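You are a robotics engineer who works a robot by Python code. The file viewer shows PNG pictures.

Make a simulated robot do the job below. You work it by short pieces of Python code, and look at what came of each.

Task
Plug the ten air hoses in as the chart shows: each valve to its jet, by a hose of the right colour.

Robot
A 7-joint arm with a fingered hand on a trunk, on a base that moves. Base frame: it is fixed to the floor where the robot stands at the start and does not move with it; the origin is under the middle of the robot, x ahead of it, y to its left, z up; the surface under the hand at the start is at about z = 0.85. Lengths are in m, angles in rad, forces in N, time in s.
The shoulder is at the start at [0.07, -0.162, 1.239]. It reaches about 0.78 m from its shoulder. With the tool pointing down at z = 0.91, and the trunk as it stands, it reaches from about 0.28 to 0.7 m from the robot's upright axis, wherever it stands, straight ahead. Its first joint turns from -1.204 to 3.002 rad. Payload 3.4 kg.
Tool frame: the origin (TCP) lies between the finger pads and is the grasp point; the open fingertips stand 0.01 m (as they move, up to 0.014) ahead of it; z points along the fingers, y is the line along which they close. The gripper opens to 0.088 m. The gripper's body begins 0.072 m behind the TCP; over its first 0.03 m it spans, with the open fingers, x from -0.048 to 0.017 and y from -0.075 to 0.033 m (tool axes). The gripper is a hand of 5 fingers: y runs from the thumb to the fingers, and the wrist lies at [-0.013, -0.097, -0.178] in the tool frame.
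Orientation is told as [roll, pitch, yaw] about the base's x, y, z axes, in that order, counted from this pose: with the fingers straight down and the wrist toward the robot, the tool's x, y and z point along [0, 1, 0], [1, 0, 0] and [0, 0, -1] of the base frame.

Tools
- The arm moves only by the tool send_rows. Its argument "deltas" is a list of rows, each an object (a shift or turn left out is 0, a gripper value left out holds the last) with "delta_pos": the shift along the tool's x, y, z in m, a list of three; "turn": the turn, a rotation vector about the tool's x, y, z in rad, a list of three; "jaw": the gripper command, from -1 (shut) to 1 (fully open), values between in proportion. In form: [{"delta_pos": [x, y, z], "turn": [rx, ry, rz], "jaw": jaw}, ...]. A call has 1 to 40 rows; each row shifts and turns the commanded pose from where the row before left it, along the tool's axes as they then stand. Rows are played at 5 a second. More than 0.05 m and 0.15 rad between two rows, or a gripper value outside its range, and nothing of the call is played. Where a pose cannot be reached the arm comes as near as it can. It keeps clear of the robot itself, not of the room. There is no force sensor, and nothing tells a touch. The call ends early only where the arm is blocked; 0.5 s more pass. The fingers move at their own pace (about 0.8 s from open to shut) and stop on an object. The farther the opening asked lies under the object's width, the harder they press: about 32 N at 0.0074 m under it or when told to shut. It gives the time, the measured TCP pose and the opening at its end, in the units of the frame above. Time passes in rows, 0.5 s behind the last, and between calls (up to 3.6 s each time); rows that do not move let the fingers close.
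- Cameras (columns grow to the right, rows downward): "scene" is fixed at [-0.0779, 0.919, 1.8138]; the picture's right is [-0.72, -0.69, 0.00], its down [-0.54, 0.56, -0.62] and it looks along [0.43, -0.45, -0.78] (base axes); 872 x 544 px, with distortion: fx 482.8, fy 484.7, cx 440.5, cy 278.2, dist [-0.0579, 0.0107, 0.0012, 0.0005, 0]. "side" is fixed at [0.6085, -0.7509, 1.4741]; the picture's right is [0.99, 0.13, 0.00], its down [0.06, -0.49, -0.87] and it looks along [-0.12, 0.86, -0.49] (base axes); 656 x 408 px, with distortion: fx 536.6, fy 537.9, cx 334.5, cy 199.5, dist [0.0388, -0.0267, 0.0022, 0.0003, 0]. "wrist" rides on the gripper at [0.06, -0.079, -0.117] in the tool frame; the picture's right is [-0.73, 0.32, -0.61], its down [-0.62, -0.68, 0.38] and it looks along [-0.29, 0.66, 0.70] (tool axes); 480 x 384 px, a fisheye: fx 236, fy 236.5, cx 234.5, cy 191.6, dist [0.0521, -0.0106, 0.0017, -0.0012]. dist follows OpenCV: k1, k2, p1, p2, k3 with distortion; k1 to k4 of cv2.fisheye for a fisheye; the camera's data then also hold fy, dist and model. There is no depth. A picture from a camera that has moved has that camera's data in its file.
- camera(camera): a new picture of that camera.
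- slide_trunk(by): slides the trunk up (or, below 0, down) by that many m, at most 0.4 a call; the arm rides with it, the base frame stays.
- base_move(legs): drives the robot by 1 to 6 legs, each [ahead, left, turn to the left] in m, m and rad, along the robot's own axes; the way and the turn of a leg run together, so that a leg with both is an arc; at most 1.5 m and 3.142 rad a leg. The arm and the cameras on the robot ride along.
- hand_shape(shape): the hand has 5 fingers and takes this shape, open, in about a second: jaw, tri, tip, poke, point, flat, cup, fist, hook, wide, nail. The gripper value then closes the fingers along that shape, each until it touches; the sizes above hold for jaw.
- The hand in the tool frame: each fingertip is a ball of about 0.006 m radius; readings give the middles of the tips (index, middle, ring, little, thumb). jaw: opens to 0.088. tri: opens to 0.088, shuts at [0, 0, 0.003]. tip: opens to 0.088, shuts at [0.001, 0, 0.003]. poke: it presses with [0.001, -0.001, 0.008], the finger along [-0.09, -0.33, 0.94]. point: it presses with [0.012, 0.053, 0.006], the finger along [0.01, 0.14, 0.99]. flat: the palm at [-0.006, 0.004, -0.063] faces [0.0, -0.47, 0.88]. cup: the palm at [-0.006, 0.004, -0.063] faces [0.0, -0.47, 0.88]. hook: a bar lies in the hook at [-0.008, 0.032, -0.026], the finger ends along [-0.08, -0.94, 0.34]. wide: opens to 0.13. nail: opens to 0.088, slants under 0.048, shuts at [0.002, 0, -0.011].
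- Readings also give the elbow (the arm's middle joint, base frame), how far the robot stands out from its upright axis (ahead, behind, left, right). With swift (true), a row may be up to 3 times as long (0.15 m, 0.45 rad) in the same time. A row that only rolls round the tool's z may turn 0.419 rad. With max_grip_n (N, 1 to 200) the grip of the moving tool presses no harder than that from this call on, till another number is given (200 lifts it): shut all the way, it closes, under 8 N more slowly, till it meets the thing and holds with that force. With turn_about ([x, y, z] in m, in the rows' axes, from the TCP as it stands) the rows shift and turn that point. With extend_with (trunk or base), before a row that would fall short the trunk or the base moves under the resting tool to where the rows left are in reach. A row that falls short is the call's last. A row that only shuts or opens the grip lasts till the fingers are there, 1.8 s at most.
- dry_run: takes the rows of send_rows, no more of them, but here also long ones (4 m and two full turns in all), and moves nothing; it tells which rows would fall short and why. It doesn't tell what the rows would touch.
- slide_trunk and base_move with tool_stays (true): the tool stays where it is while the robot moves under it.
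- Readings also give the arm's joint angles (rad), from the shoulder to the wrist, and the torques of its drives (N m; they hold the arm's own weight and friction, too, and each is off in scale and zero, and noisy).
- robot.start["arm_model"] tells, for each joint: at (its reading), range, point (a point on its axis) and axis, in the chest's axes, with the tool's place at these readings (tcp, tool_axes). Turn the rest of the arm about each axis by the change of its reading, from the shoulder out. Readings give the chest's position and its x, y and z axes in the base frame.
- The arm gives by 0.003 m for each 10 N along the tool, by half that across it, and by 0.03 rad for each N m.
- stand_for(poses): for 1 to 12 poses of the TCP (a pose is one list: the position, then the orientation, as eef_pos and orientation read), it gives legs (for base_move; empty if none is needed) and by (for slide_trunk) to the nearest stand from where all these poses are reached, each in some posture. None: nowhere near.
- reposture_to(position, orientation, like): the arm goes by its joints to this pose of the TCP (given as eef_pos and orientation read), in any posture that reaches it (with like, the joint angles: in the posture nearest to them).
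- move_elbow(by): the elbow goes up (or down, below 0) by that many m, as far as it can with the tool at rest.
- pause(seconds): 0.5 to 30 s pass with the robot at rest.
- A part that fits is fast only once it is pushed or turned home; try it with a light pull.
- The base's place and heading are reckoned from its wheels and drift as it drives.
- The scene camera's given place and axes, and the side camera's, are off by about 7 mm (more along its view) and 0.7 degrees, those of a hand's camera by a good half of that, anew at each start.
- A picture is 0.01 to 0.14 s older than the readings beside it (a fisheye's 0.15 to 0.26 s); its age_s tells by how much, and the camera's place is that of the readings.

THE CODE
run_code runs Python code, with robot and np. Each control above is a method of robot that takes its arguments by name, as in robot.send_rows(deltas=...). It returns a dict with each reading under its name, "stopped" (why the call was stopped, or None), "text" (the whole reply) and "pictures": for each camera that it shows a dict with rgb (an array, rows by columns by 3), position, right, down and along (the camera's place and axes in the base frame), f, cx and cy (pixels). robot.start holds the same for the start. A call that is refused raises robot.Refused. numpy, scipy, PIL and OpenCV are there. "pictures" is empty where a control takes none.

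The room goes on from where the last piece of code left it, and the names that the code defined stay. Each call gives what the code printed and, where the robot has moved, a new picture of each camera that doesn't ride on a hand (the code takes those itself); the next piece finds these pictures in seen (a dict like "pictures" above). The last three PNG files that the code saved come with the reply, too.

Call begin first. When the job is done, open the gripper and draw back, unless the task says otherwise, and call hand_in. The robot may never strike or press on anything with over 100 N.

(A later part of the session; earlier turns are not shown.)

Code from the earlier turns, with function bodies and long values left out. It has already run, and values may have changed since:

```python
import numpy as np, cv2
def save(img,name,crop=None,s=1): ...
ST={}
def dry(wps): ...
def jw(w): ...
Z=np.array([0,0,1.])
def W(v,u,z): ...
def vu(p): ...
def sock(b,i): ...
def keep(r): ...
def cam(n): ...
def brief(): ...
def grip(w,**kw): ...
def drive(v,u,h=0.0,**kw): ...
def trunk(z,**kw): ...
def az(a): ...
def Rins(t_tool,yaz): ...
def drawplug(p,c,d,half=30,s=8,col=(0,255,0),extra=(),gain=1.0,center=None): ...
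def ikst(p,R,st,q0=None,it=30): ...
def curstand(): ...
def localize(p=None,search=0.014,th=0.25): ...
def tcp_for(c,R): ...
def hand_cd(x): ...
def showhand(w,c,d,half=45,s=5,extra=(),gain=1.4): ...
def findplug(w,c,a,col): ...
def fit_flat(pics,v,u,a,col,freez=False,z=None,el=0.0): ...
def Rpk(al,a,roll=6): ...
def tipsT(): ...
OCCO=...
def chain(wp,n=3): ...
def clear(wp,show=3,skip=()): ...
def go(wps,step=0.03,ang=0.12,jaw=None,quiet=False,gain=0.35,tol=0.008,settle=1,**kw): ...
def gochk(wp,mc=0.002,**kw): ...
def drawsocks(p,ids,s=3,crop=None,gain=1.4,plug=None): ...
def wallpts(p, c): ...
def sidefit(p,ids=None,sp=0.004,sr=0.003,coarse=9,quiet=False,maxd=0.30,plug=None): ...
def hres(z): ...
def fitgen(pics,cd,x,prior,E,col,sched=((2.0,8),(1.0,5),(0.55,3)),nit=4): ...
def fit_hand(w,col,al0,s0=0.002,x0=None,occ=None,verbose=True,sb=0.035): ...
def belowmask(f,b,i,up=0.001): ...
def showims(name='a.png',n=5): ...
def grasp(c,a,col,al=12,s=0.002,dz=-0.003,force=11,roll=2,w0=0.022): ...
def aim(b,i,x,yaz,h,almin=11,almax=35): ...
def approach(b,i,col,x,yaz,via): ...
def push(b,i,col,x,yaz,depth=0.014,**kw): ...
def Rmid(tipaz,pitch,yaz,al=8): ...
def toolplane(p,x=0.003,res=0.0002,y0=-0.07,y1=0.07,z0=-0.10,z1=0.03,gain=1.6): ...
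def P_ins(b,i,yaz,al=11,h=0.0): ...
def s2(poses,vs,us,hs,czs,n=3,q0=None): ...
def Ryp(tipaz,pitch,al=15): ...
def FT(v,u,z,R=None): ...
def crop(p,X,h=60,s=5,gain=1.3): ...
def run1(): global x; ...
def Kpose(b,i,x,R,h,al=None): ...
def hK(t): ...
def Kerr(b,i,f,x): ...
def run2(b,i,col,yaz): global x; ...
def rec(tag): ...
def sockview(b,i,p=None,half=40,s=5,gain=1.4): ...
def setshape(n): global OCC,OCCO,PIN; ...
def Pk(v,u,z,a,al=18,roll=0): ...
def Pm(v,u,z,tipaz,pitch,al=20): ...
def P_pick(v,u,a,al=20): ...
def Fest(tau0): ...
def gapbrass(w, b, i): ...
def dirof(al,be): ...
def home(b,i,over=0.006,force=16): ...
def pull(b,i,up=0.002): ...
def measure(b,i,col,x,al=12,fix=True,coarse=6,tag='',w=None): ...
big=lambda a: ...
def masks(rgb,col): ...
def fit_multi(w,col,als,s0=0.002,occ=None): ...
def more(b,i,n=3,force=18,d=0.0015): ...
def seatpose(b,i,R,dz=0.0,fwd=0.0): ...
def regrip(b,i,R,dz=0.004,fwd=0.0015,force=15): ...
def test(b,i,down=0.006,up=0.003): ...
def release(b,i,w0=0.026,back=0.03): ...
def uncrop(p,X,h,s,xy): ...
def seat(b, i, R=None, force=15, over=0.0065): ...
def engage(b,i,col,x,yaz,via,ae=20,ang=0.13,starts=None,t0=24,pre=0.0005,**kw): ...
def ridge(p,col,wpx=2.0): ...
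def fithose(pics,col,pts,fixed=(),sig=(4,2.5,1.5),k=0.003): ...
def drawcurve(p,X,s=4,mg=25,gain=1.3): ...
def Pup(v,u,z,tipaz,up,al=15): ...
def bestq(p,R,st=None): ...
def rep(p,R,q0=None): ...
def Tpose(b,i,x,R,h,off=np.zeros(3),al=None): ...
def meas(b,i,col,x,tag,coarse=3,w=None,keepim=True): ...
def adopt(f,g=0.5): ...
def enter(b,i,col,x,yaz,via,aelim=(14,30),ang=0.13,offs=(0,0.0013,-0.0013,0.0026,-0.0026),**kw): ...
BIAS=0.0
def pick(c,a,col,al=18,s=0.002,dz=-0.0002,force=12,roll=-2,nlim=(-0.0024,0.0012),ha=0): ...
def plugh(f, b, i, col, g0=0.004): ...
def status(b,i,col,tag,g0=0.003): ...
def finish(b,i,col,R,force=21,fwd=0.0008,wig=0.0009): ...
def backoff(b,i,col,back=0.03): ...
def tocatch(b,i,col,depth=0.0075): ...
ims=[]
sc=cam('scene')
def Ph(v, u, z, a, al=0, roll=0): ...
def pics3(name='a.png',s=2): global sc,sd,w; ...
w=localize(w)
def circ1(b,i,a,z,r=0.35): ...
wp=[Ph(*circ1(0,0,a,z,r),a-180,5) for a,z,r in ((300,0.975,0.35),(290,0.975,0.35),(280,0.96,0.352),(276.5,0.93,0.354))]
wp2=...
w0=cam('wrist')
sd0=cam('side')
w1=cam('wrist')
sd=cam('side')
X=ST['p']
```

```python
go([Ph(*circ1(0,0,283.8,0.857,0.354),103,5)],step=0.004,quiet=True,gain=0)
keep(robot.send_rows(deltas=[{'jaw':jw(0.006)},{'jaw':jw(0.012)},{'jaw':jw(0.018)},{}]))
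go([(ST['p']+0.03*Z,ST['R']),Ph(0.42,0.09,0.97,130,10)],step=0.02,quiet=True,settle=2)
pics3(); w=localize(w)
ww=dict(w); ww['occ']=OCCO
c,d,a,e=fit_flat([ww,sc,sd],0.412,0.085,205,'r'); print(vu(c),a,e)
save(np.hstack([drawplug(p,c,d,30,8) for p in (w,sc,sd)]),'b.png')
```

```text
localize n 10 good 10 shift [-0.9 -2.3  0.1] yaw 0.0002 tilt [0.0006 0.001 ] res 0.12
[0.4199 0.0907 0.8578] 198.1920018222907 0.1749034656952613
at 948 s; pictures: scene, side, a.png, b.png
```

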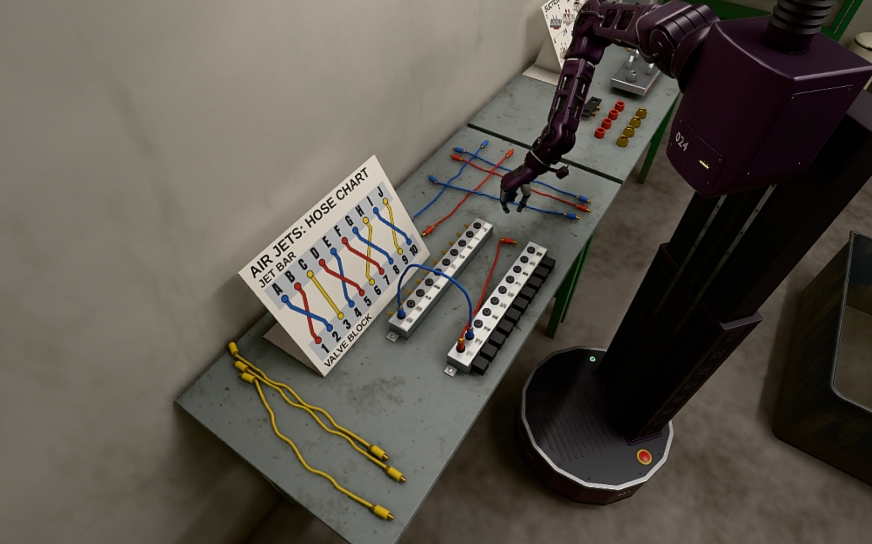

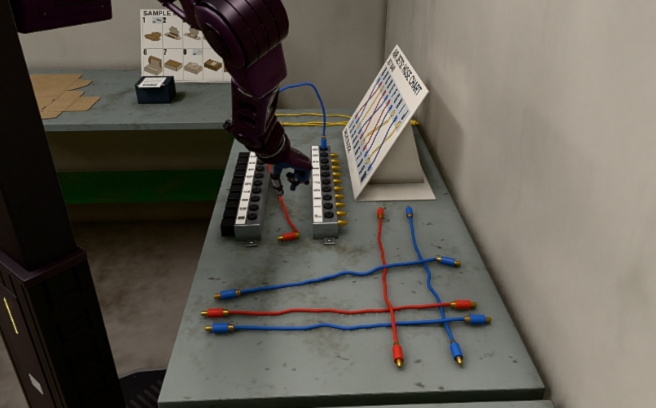

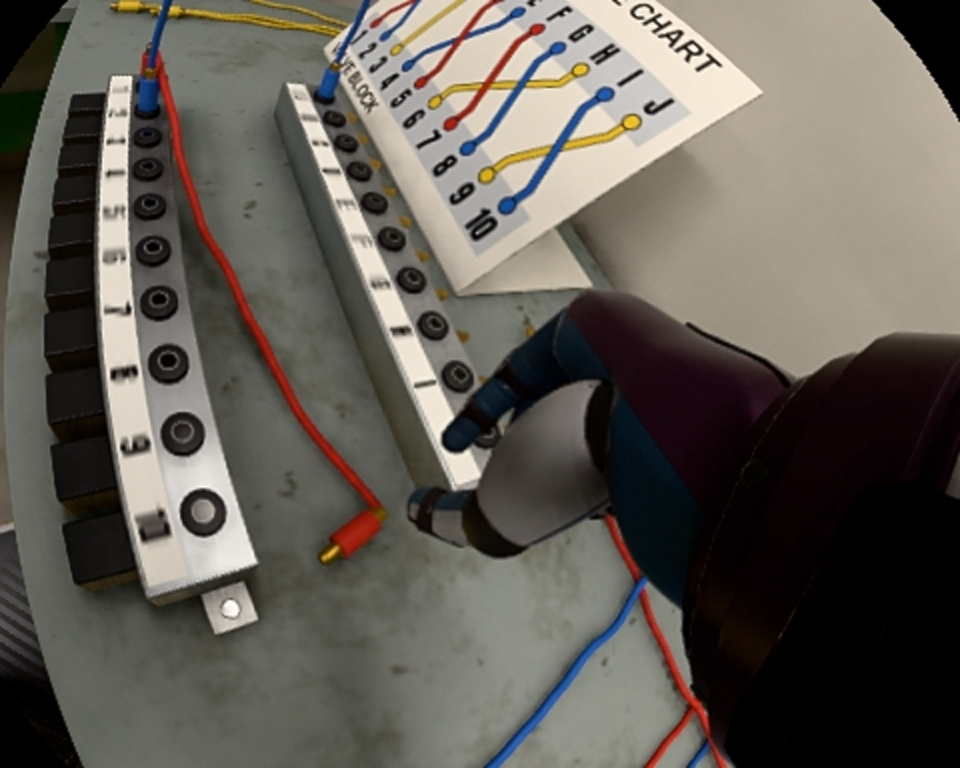

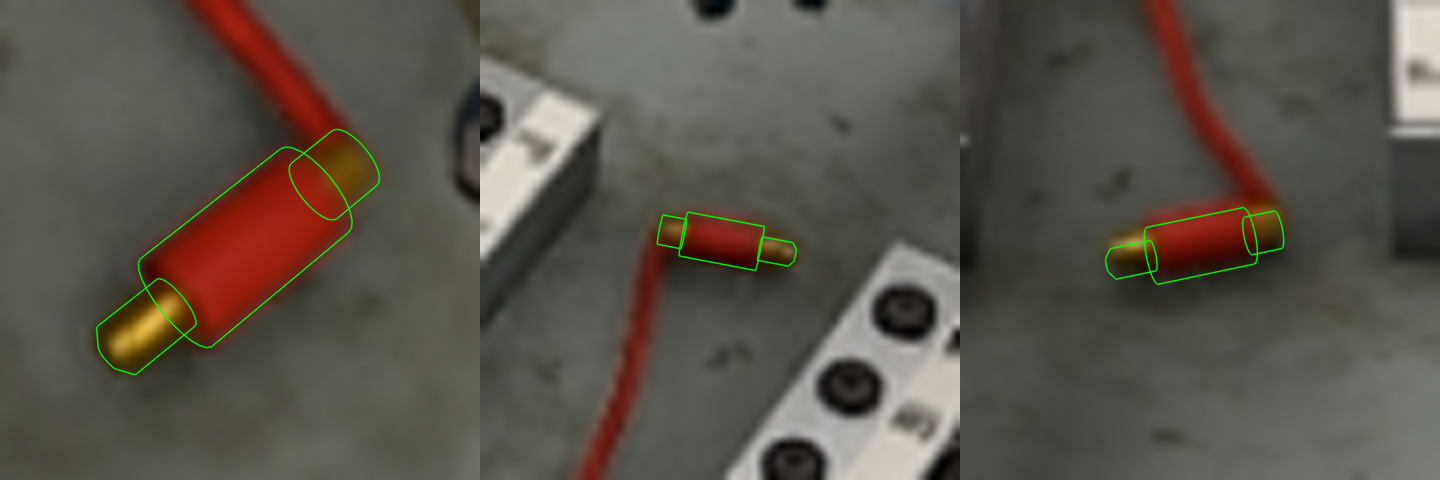

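```python
src='''
def enter(b,i,col,x,yaz,via,aelim=(14,30),ang=0.13,offs=(0,0.0013,-0.0013,0.0026,-0.0026),**kw):
    def AE(x): return np.radians(np.clip(np.degrees(x[3]),*aelim))
    def Re(x): return Rins(dirof(AE(x),0.7*x[4]),yaz)
    R=Re(x)
    go((list(via)+[Tpose(b,i,x,R,0.032)] if via else [])+[Tpose(b,i,x,R,0.012)+(0.012,)],step=0.03,ang=ang,quiet=True,settle=3,**kw)
    w=cam('wrist'); a0=np.degrees(x[3]); x=fit_multi(w,col,(a0-3,a0-30,a0+18,a0-55),s0=x[0]); ST['x']=x
    if ST['he']>0.24: ims.append(showhand(w,*hand_cd(x),40,4)); print('bad fit / plug lost',ST['r']['grip_width']); return False,x
    x,e,f,good=meas(b,i,col,x,'hover',8,w)
    if not good: return False,x
    adopt(f); R=Re(x); ae=AE(x); tl=ae-x[3]; h0=0.002+0.004*abs(np.sin(tl))
    go([Tpose(b,i,x,R,h0+0.001,BIAS*ST['ray'])],step=0.006,quiet=True,gain=0,settle=3)
    for o in offs:
        for k in range(4):
            x,e,f,good=meas(b,i,col,x,'servo',keepim=False); d=(o+BIAS)*ST['ray']+h0*Z-e
            if ST['he']>0.24 or not good or abs(x[1])>0.0065 or x[0]<-0.0065: print('grip or fit not good'); ims.append(showhand(f,*hand_cd(x),40,4)); return False,x
            if np.hypot(d[0],d[1])<0.0007 or (k==3 and np.hypot(d[0],d[1])<0.0012): break
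            go([(ST['p']+d*[0.8,0.8,0.7],R)],step=0.006,quiet=True,gain=0,settle=3)
        ims.append(drawsocks(f,[(b,i)],4,(155,178,245,268),plug=(f['tp']+f['tR']@hand_cd(x)[0],f['tR']@hand_cd(x)[1])))
        ST['tau0']=np.array(ST['r']['joint torques']); ptop=ST['p']+d*[0.6,0.6,0]; tl=ae-x[3]
        p1=ptop-(e[2]+0.0025-0.003*abs(np.sin(tl)))*Z; wp=[(p1,R)]
        if abs(tl)>0.08:
            n=int(abs(tl)/0.1)+1; p00=Tpose(b,i,x,R,0)[0]
            wp+=[(p1+Tpose(b,i,x,R,0,al=x[3]+tl*k/n)[0]-p00-0.003*abs(np.sin(tl))*k/n*Z,R) for k in range(1,n+1)]
        go(wp,step=0.003,quiet=True,gain=0,settle=3); xx=x.copy()
        if abs(tl)>0.08: xx[3]=ae
        for k in range(2):
            xx,e,f,good=meas(b,i,col,xx,'touch'); F=Fest(ST['tau0'])
            if e[2]<-0.0032 or (e[2]>-0.0012 and xx[0]<x[0]-0.0008) or k==1: break
            go([(ST['p']-0.002*Z,R)],quiet=True,gain=0,settle=3)
        print('      F',F.round(0),'brass',round(gapbrass(f,b,i)))
        if e[2]<-0.0028:
            ST['home']=(ST['p']-(0.012+e[2])*Z,R); ST['inray']=e@ST['ray']; return True,xx
        go([(ST['p']+(ptop[2]-ST['p'][2]+0.0005)*Z,R)],step=0.004,quiet=True,gain=0,settle=3); x=xx
    go([(ST['p']+0.005*Z,R)],quiet=True,gain=0); return False,x
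def npick(c,a,col,s=0.003,al=15,dz=-0.002,force=14,ha=0,w0=0.025):
    for k in range(2):
        Rp=Rpk(al,a+ha,0); go([(tcp_for(c-s*az(a)+0.022*Z,Rp),Rp,0.015)],step=0.03,quiet=True,settle=3,jaw=jw(0.03)); w=cam('wrist')
        c2,d2,a2,e=findplug(w,c,a,col); print('plug',vu(c2).round(4),round(a2,1),'res',round(e,3),'moved',(vu(c2-c)*1000).round(1)); ims.append(drawplug(w,c2,az(a2),40,4,gain=1.4))
        assert e<0.2 and np.linalg.norm(c2-c)<0.012,'plug not where expected'
        c,a=c2,a2
        ok,x=grasp(c,a+ha,col,al=al,s=s,dz=dz,force=force,roll=0,w0=w0)
        return x
'''
open('lib32.py','w').write(src); exec(src); BIAS=0.0
cR,aR=c,a
go([Ph(0.40,0.06,1.0,150,10)],quiet=True)
setshape('nail'); grip(0.03)
drive(0.035,0.05,1.35); trunk(1.44)
rep(*Pk(0.42,0.09,0.96,200,15),q0=[0,1.2,-1.1,1.4,-0.6,1.0,1.0])
w=localize()
via=[Pm(0.43,0.11,0.90,202,8,15),Pm(0.45,0.18,0.945,206,40,15),Pm(0.48,0.29,0.96,210,70,15),Pm(0.50,0.37,0.955,210,85,15)]
wp=[Pk(0.42,0.09,0.857,198,15)]+via+[P_ins(1,1,120,15,0.03),P_ins(1,1,120,15,0.0)]
print(dry(wp)[:300]); clear(wp,6)
c,d,a,e=findplug(w,cR,aR,'r'); print(vu(c),a,e)
save(drawplug(w,c,d,40,8),'a.png')
```

```text
drive t954 vuz[0.3925, 0.2155, 1.001] w0.0299 q[-0.61, 1.55, -0.62, 2.06, -0.87, -0.36, 2.26] elb[0.51, 0.02, 1.41] base[0.035, 0.051, 1.345] cz1.436 
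trunk t955 vuz[0.3922, 0.2154, 1.0059] w0.0299 q[-0.62, 1.56, -0.62, 2.06, -0.87, -0.36, 2.27] elb[0.51, 0.02, 1.41] base[0.035, 0.051, 1.345] cz1.441 
like [-0.31  1.46 -1.2   1.56  0.64  0.58  0.4 ] 0.83
repost t957 vuz[0.4177, 0.0895, 0.9481] w0.0299 q[-0.34, 1.46, -1.17, 1.58, 0.65, 0.56, 0.38] elb[0.5, 0.01, 1.38] base[0.036, 0.051, 1.345] cz1.442 
localize n 6 good 6 shift [-2.3  1.5 -0.2] yaw 0.004 tilt [-0.0019  0.0001] res 0.16
every row is in reach
fingertips at the last pose, as now bent (base frame): [[0.418, 0.515, 0.911], [0.414, 0.48, 0.926], [0.413, 0.476, 0.942], [0.412, 0.473, 0.952], [0.444, 0.482, 0.911]]
clear [('table', 0, 'thip', '0/32'), ('jet', 3, 'ldip', '1/32'), ('plug1_0', 6, 'idip', '31/32'), ('jsock', 9, 'idip', '32/32'), ('noz', 25, 'thip', '32/32'), ('valve', 39, 'ipip', '0/32')]
[0.4197 0.0908 0.8578] 196.93985077973872 0.07627608948769198
at 957 s; pictures: scene, side, a.png
```

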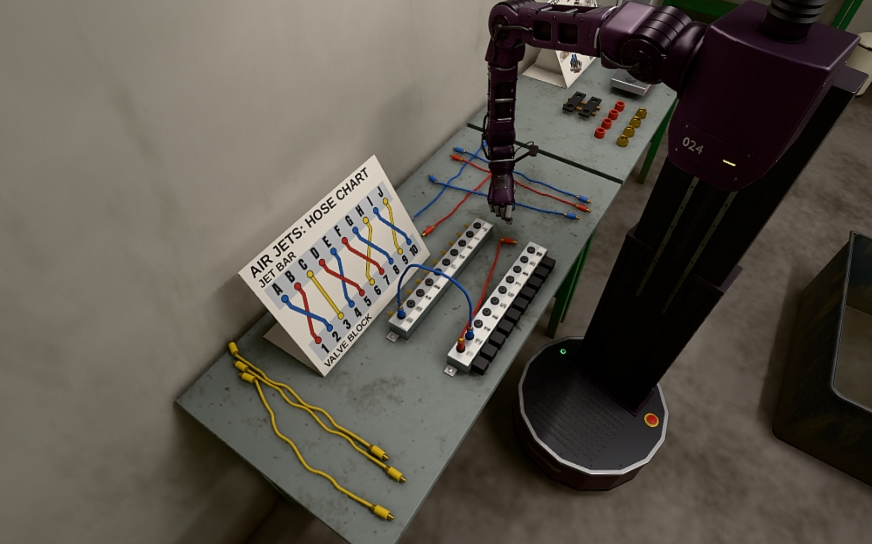

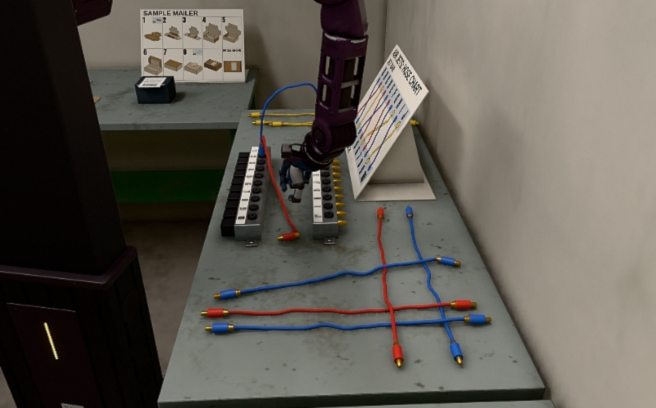

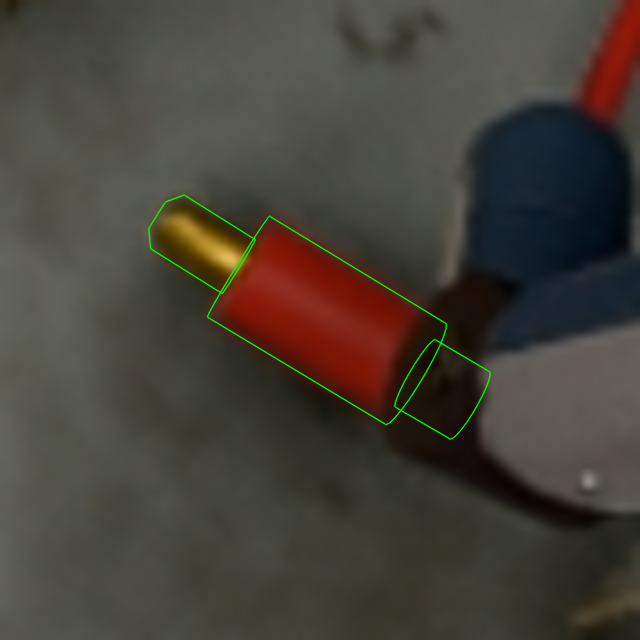

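```python
ims=[]
x=npick(c,a,'r',s=0.002,al=13)
assert ST['he']<0.22
via=[Pm(0.42,0.105,0.90,200,4,13),Pm(0.44,0.18,0.95,206,40,15),Pm(0.47,0.28,0.965,210,70,15)]
go(via,step=0.025,ang=0.11,quiet=True,settle=2)
pics3('b.png',2); x2=fit_multi(w,'r',(12,-15,30),s0=x[0]); print((x2[:3]*1000).round(1),np.degrees(x2[3:]).round(1),ST['he']); ims.append(showhand(w,*hand_cd(x2),40,4)); showims()
```

```text
plug [0.4168 0.0906 0.8578] 198.5 res 0.127 moved [-2.9 -0.2  0. ]
hand s,n,y [ 2.2  1.5 -0.3] al,be [20.4 -1.5] res 0.082 w 0.0075
   t964.7 [[2.4, 7.9, -10.0], [-6.7, -2.5, -49.2], [1.8, -14.3, -10.8]]
[ 1.6  1.3 -0. ] [17.5  0.5] 0.08411304151461753
at 968 s; pictures: scene, side, b.png, a.png
```

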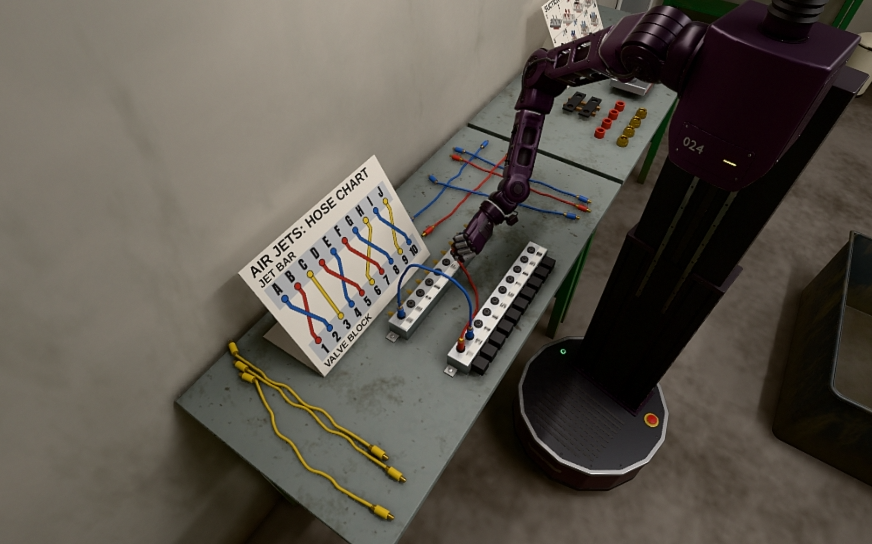

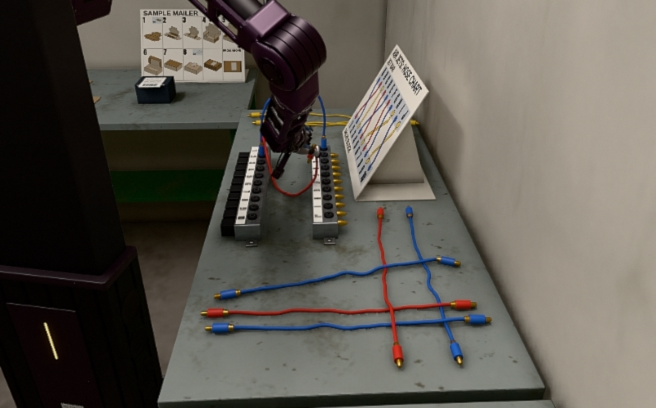

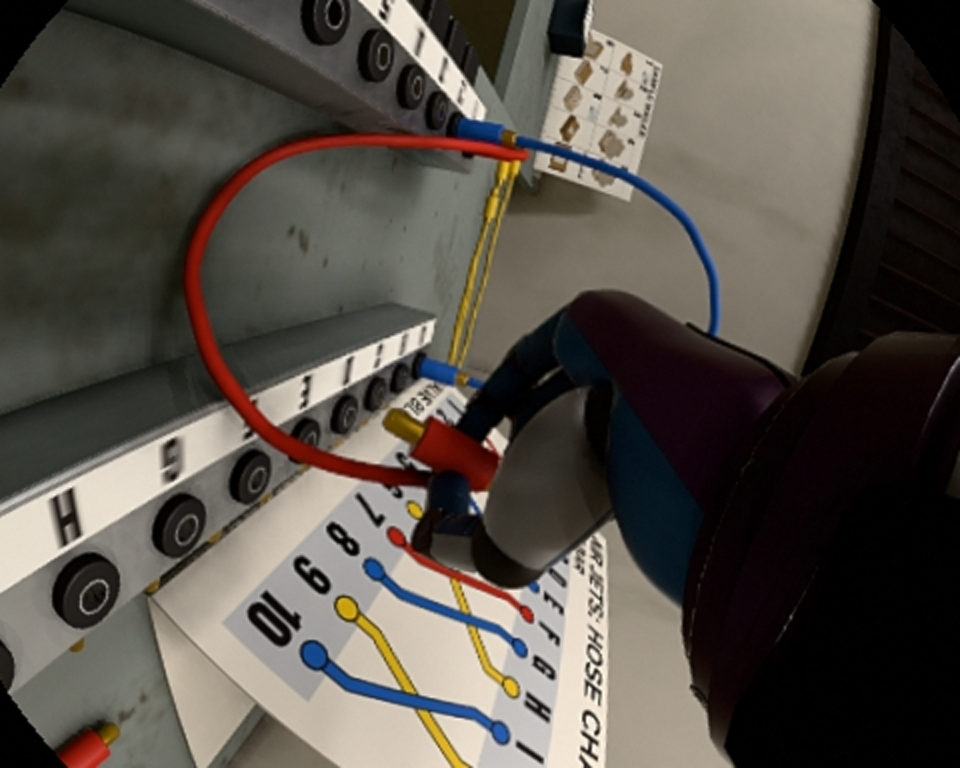

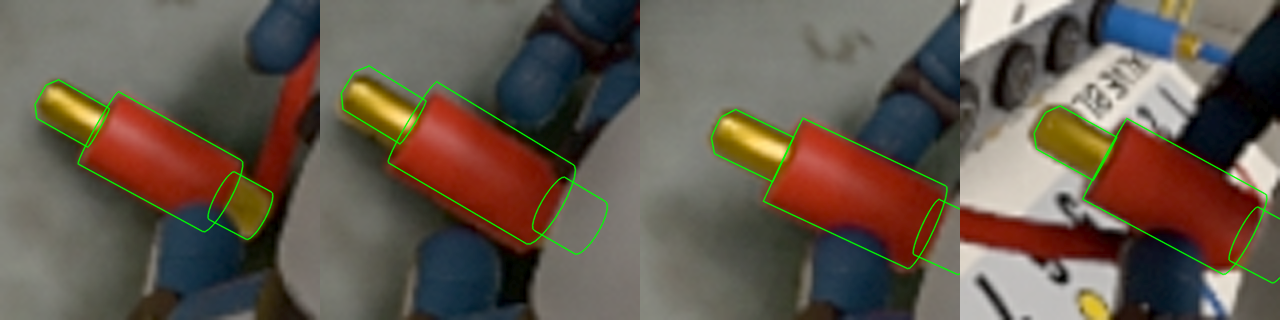

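```python
wp=[Pm(0.45,0.26,0.985,210,70,15),Pm(0.37,0.255,0.975,210,70,15),Pm(0.355,0.27,0.955,210,70,15)]
wp2=[Pm(0.385,0.33,0.95,210,72,15),Pm(0.41,0.365,0.95,210,75,15)]
print(dry(wp+wp2)[:200]); clear(wp+wp2,4)
gochk(wp,step=0.015,quiet=True,settle=2)
pics3('a.png',2); X=W(0.42,0.38,0.92); save(np.hstack([crop(sc,X,80,4),crop(sd,X,80,4)]),'b.png')
```

```text
every row is in reach
fingertips at the last pose, as now bent (base frame): [[0.342, 0.435, 0.949], [0.326, 0.409, 0.977], [0.328, 0.408, 0.992], [0.33, 0.409, 1.003], [0.355, 0.417, 0.95]]
clear [('plug0_1', 27, 'ipip', '16/16'), ('vsock', 49, 'idip', '12/16'), ('valve', 53, 'idip', '13/16'), ('plug0_0', 59, 'ipip', '16/16')]
at 971 s; pictures: scene, side, a.png, b.png
```

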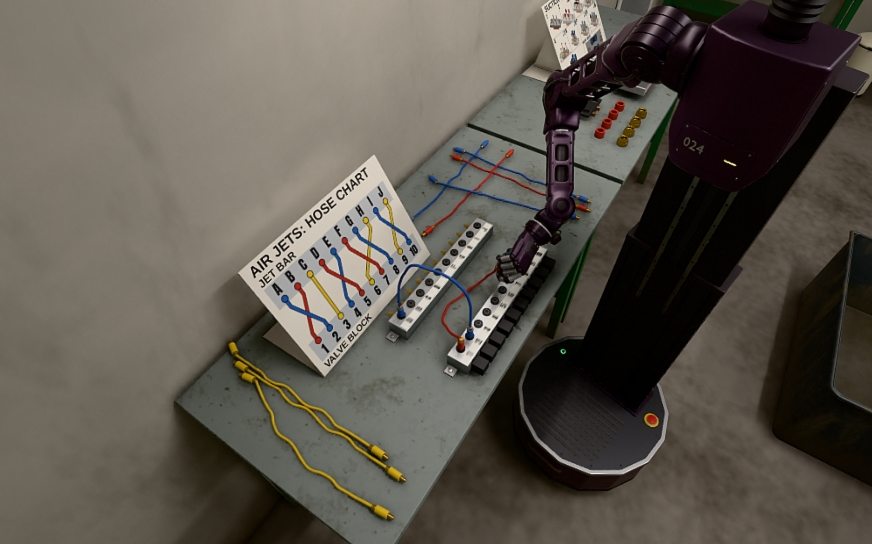

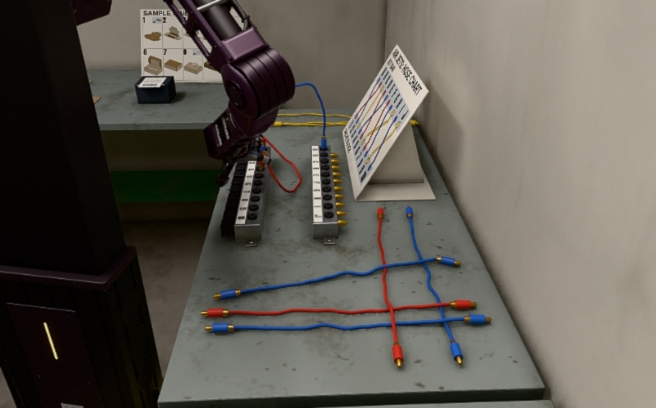

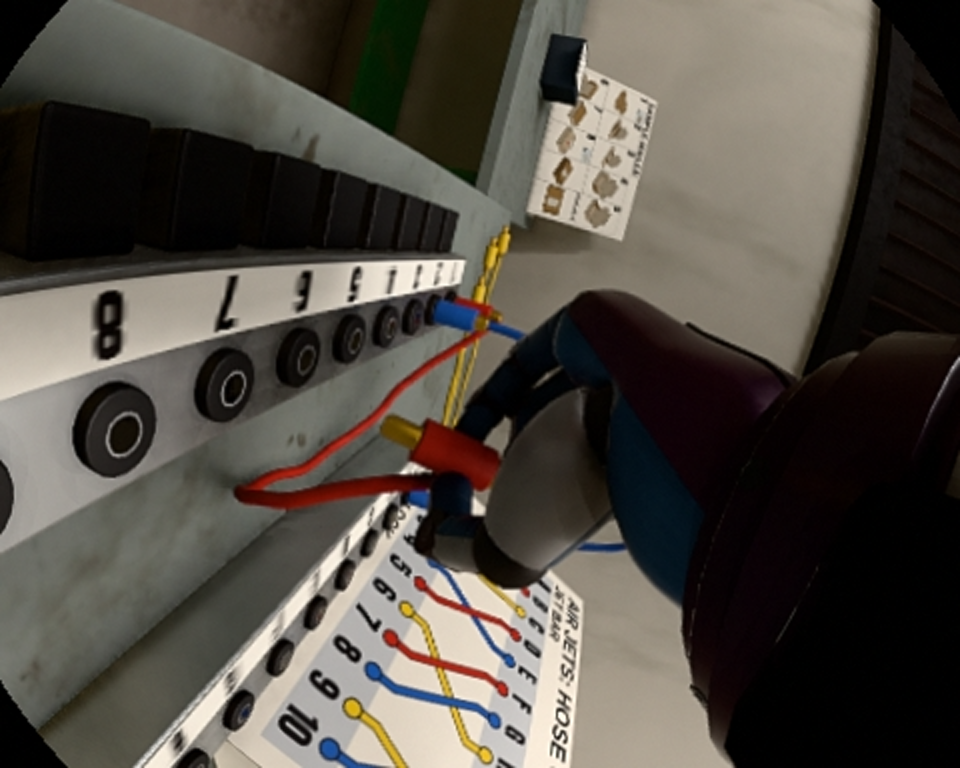

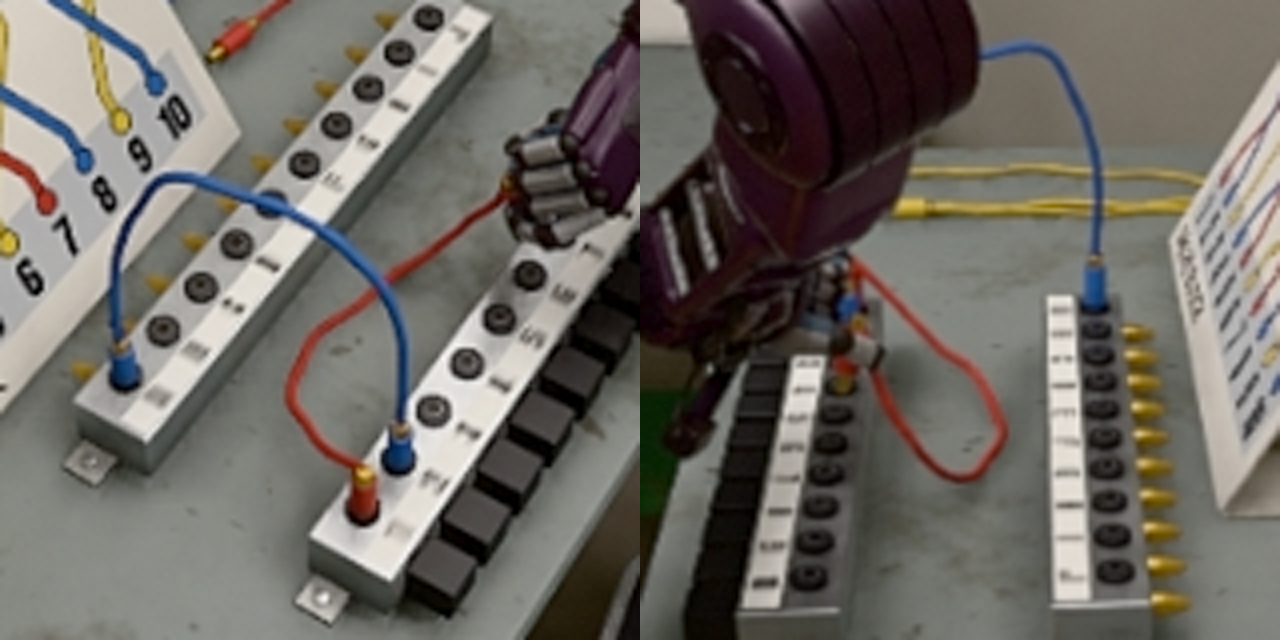

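```python
wp2=[Pm(0.37,0.33,0.95,210,72,15),Pm(0.40,0.375,0.95,210,75,15),Pm(0.44,0.40,0.955,210,80,15)]
gochk(wp2,step=0.012,quiet=True,settle=2)
pics3('a.png',2); X=W(0.42,0.42,0.92); save(np.hstack([crop(sc,X,80,4),crop(sd,X,80,4)]),'b.png')
x2=fit_multi(w,'r',(17,-15,30),s0=x[0]); print((x2[:3]*1000).round(1),np.degrees(x2[3:]).round(1),ST['he'])
```

```text
[ 1.2  1.3 -0.1] [16.1 -3.2] 0.09612243094005972
at 974 s; pictures: scene, side, a.png, b.png
```

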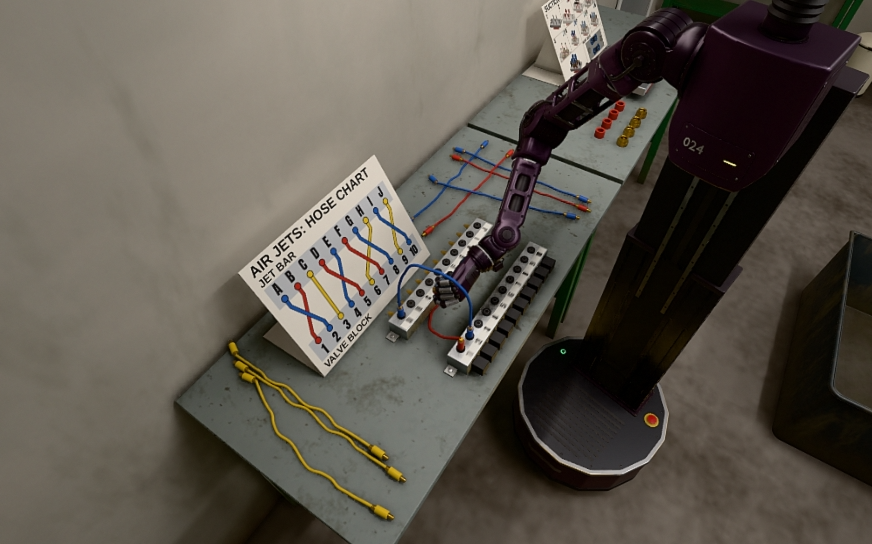

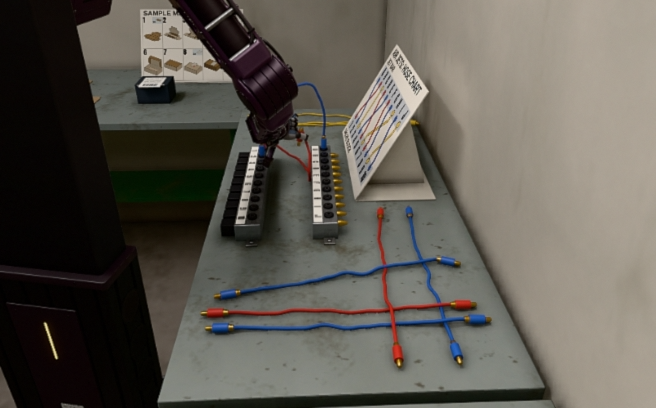

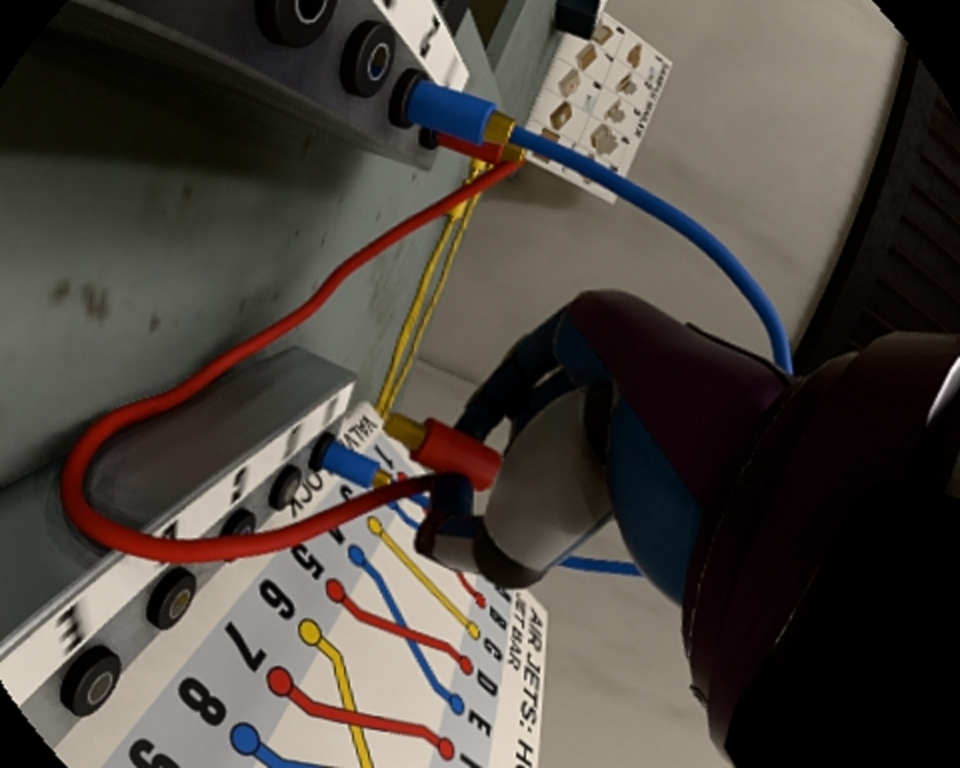

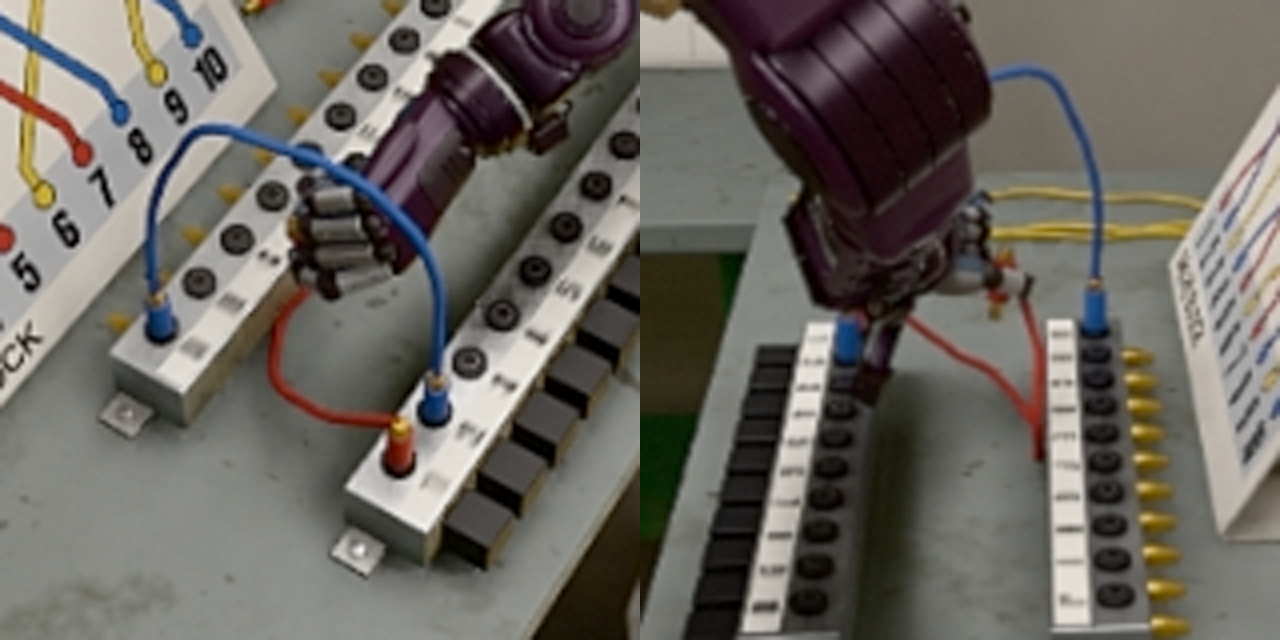

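```python
wp=[Pm(0.43,0.385,1.0,210,80,15),Pm(0.43,0.385,1.05,210,80,15),Pm(0.43,0.50,1.05,210,80,15),Pm(0.425,0.52,1.11,210,80,15)]
print(dry(wp)[:300]); clear(wp,4)
gochk(wp,step=0.015,quiet=True,settle=3)
pics3('a.png',2); X=W(0.42,0.48,0.98); save(np.hstack([crop(sc,X,90,4),crop(sd,X,90,4)]),'b.png')
x2=fit_multi(w,'r',(17,-15,30),s0=x[0]); print((x2[:3]*1000).round(1),np.degrees(x2[3:]).round(1),ST['he']); print(brief())
```

```text
every row is in reach
fingertips at the last pose, as now bent (base frame): [[0.331, 0.59, 1.108], [0.313, 0.562, 1.134], [0.315, 0.561, 1.149], [0.316, 0.561, 1.16], [0.344, 0.572, 1.111]]
clear [('plug0_1', 62, 'ipip', '0/17'), ('plug0_0', 74, 'ipip', '0/17'), ('vsock', 89, 'cam', '0/17'), ('valve', 94, 'cam', '0/17')]
[ 2.3  1.7 -0.1] [20.6 -2. ] 0.09992659504755301
t980 vuz[0.4369, 0.5248, 1.1067] w0.0063 q[0.57, 0.96, -1.14, 1.81, 2.74, 0.9, -2.78] elb[0.46, 0.15, 1.28] base[0.033, 0.051, 1.349] cz1.442
at 980 s; pictures: scene, side, a.png, b.png
```

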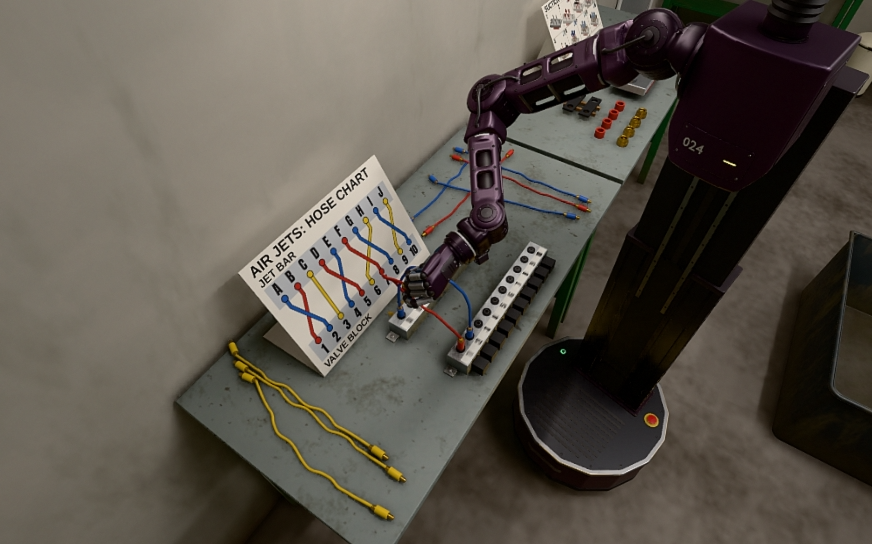

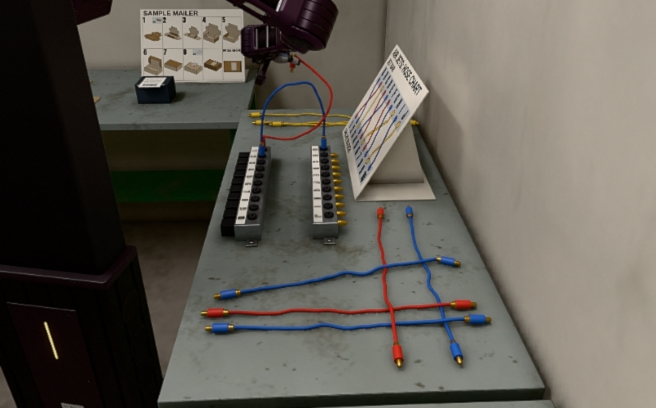

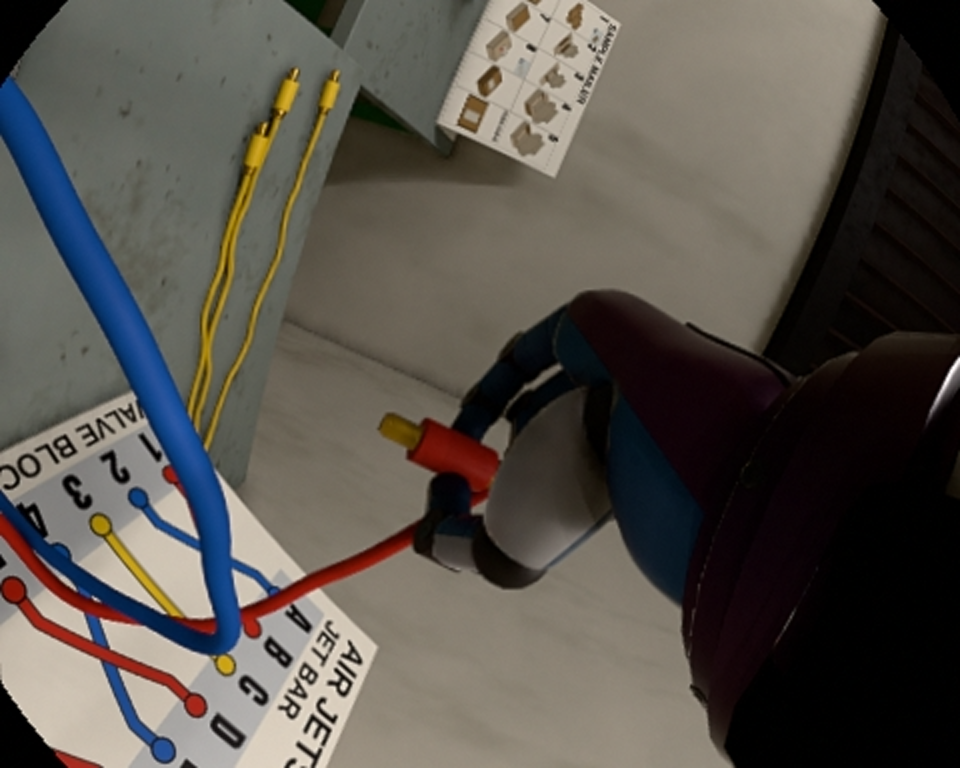

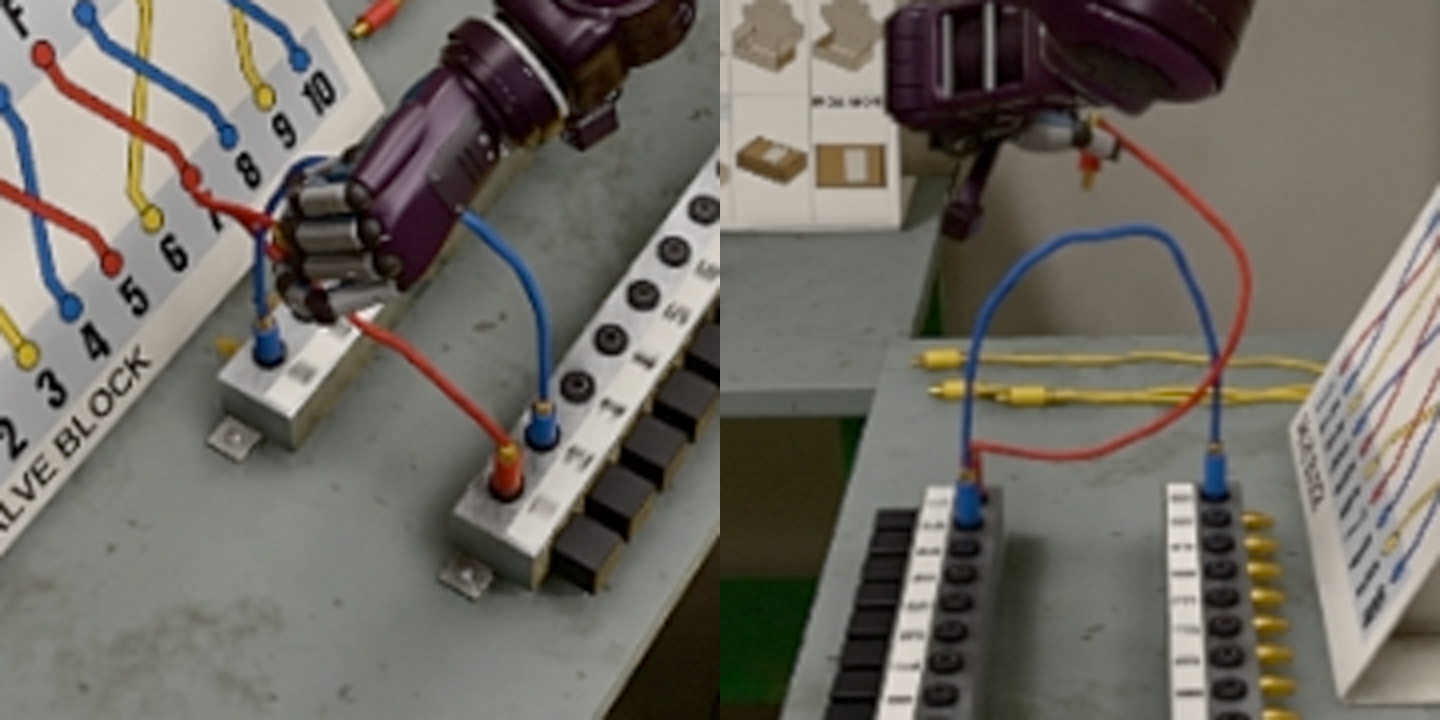

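```python
def Sdist(P,b=0,i=0):
    ch,dh=hand_cd(x2); S=P[0]+P[1]@(ch-0.021*dh); return np.linalg.norm(S-sock(b,i)-0.034*Z),vu(S).round(3)
wp=[Pm(0.43,0.50,1.145,210,80,15),Pm(0.43,0.36,1.145,210,80,15),Pm(0.43,0.24,1.08,210,70,15),Pm(0.425,0.14,0.97,210,60,15),Pm(0.42,0.105,0.895,205,55,15)]
wp2=[Pm(0.42,0.10,0.89,180,55,15),Pm(0.42,0.098,0.89,155,60,15)]
for P in wp+wp2: print(Sdist(P))
print(dry(wp)[:300]); print(dry(wp+wp2)[:400]); clear(wp+wp2,4)
for P in wp+wp2: print(np.round(ikst(*P,curstand(),np.array([0,1.2,-1.1,1.4,0.3,0.6,0.5]),it=40)[1],2))
```

```text
(np.float64(0.2546692250810684), array([0.432, 0.502, 1.164]))
(np.float64(0.2687258994001556), array([0.432, 0.362, 1.164]))
(np.float64(0.28801306230870605), array([0.435, 0.244, 1.098]))
(np.float64(0.3305901074357101), array([0.433, 0.145, 0.986]))
(np.float64(0.3591035080562602), array([0.429, 0.11 , 0.91 ]))
(np.float64(0.36886014985179577), array([0.431, 0.101, 0.905]))
(np.float64(0.3741411472489245), array([0.429, 0.095, 0.906]))
every row is in reach
fingertips at the last pose, as now bent (base frame): [[0.393, 0.179, 0.893], [0.384, 0.161, 0.931], [0.392, 0.164, 0.944], [0.396, 0.166, 0.953], [0.407, 0.162, 0.896]]
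every row is in reach
fingertips at the last pose, as now bent (base frame): [[0.401, 0.174, 0.888], [0.378, 0.17, 0.924], [0.384, 0.166, 0.938], [0.388, 0.164, 0.948], [0.396, 0.152, 0.891]]
clear [('valve', 23, 'thb', '47/47'), ('vsock', 28, 'ipip', '37/47'), ('table', 33, 'idip', '45/47'), ('jet', 33, 'idip', '47/47')]
[ 0.1   0.73 -0.34  1.96 -0.17 -0.81 -0.33]
[-0.53  0.56  0.18  2.31 -0.04 -0.65 -0.65]
[-0.91  0.35  0.43  2.24  0.59 -0.35 -1.21]
[-1.08  0.6   0.15  1.83  0.78  0.19 -1.19]
[-0.92  0.64 -0.11  1.5   0.86  0.39 -1.13]
[-0.83  0.09  0.36  1.6   0.47  0.04 -0.98]
[-0.53 -0.35  0.78  1.64 -0.41 -0.07 -0.42]
at 980 s; pictures: scene, side
```

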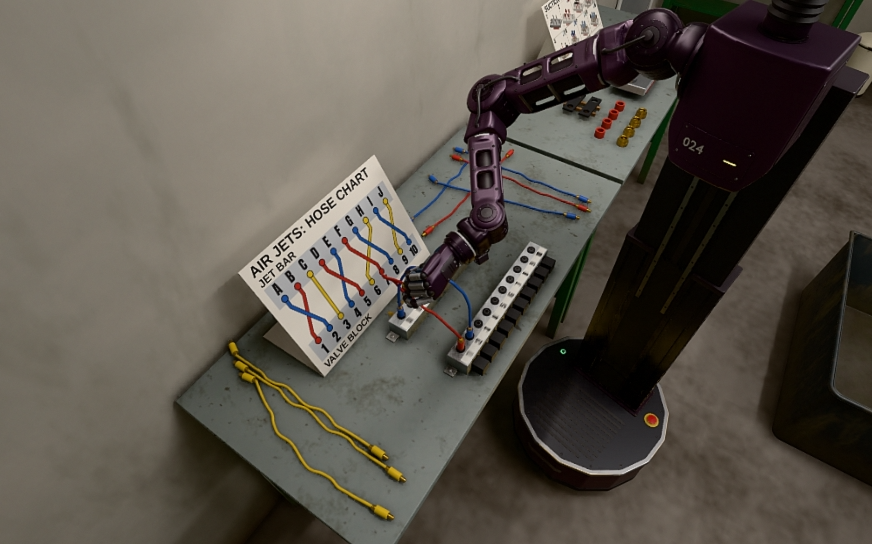

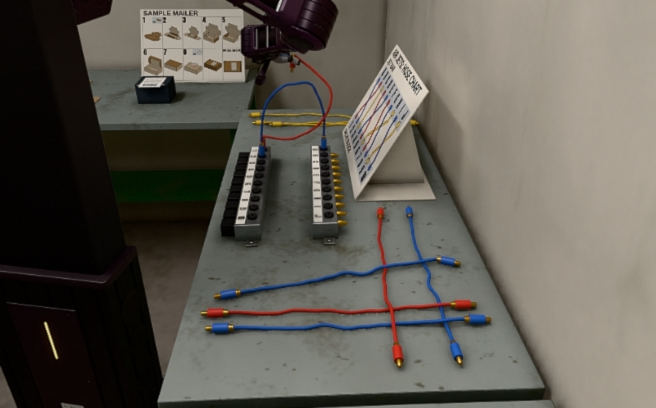

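```python
wp[-1]=Pm(0.42,0.092,0.892,205,55,15); print(Sdist(wp[-1]))
go(wp[:-1],step=0.025,quiet=True,settle=0); go(wp[-1:],step=0.012,settle=3)
pics3('a.png',2); X=W(0.42,0.16,0.90); save(np.hstack([crop(sc,X,60,5),crop(sd,X,60,5)]),'b.png')
x2=fit_multi(w,'r',(17,-15,30),s0=x[0]); print((x2[:3]*1000).round(1),np.degrees(x2[3:]).round(1),ST['he'])
```

```text
(np.float64(0.3718861039264611), array([0.429, 0.097, 0.907]))
t988 vuz[0.4276, 0.0945, 0.8849] w0.0067 q[-0.18, 1.1, -1.59, 1.5, 1.8, 1.16, -1.38] elb[0.46, -0.0, 1.28] base[0.033, 0.051, 1.349] cz1.442  err [-0.2 -1.2  0. ] 0.003
[ 1.9  1.5 -0.2] [19.2 -2.7] 0.08005764796449404
at 988 s; pictures: scene, side, a.png, b.png
```

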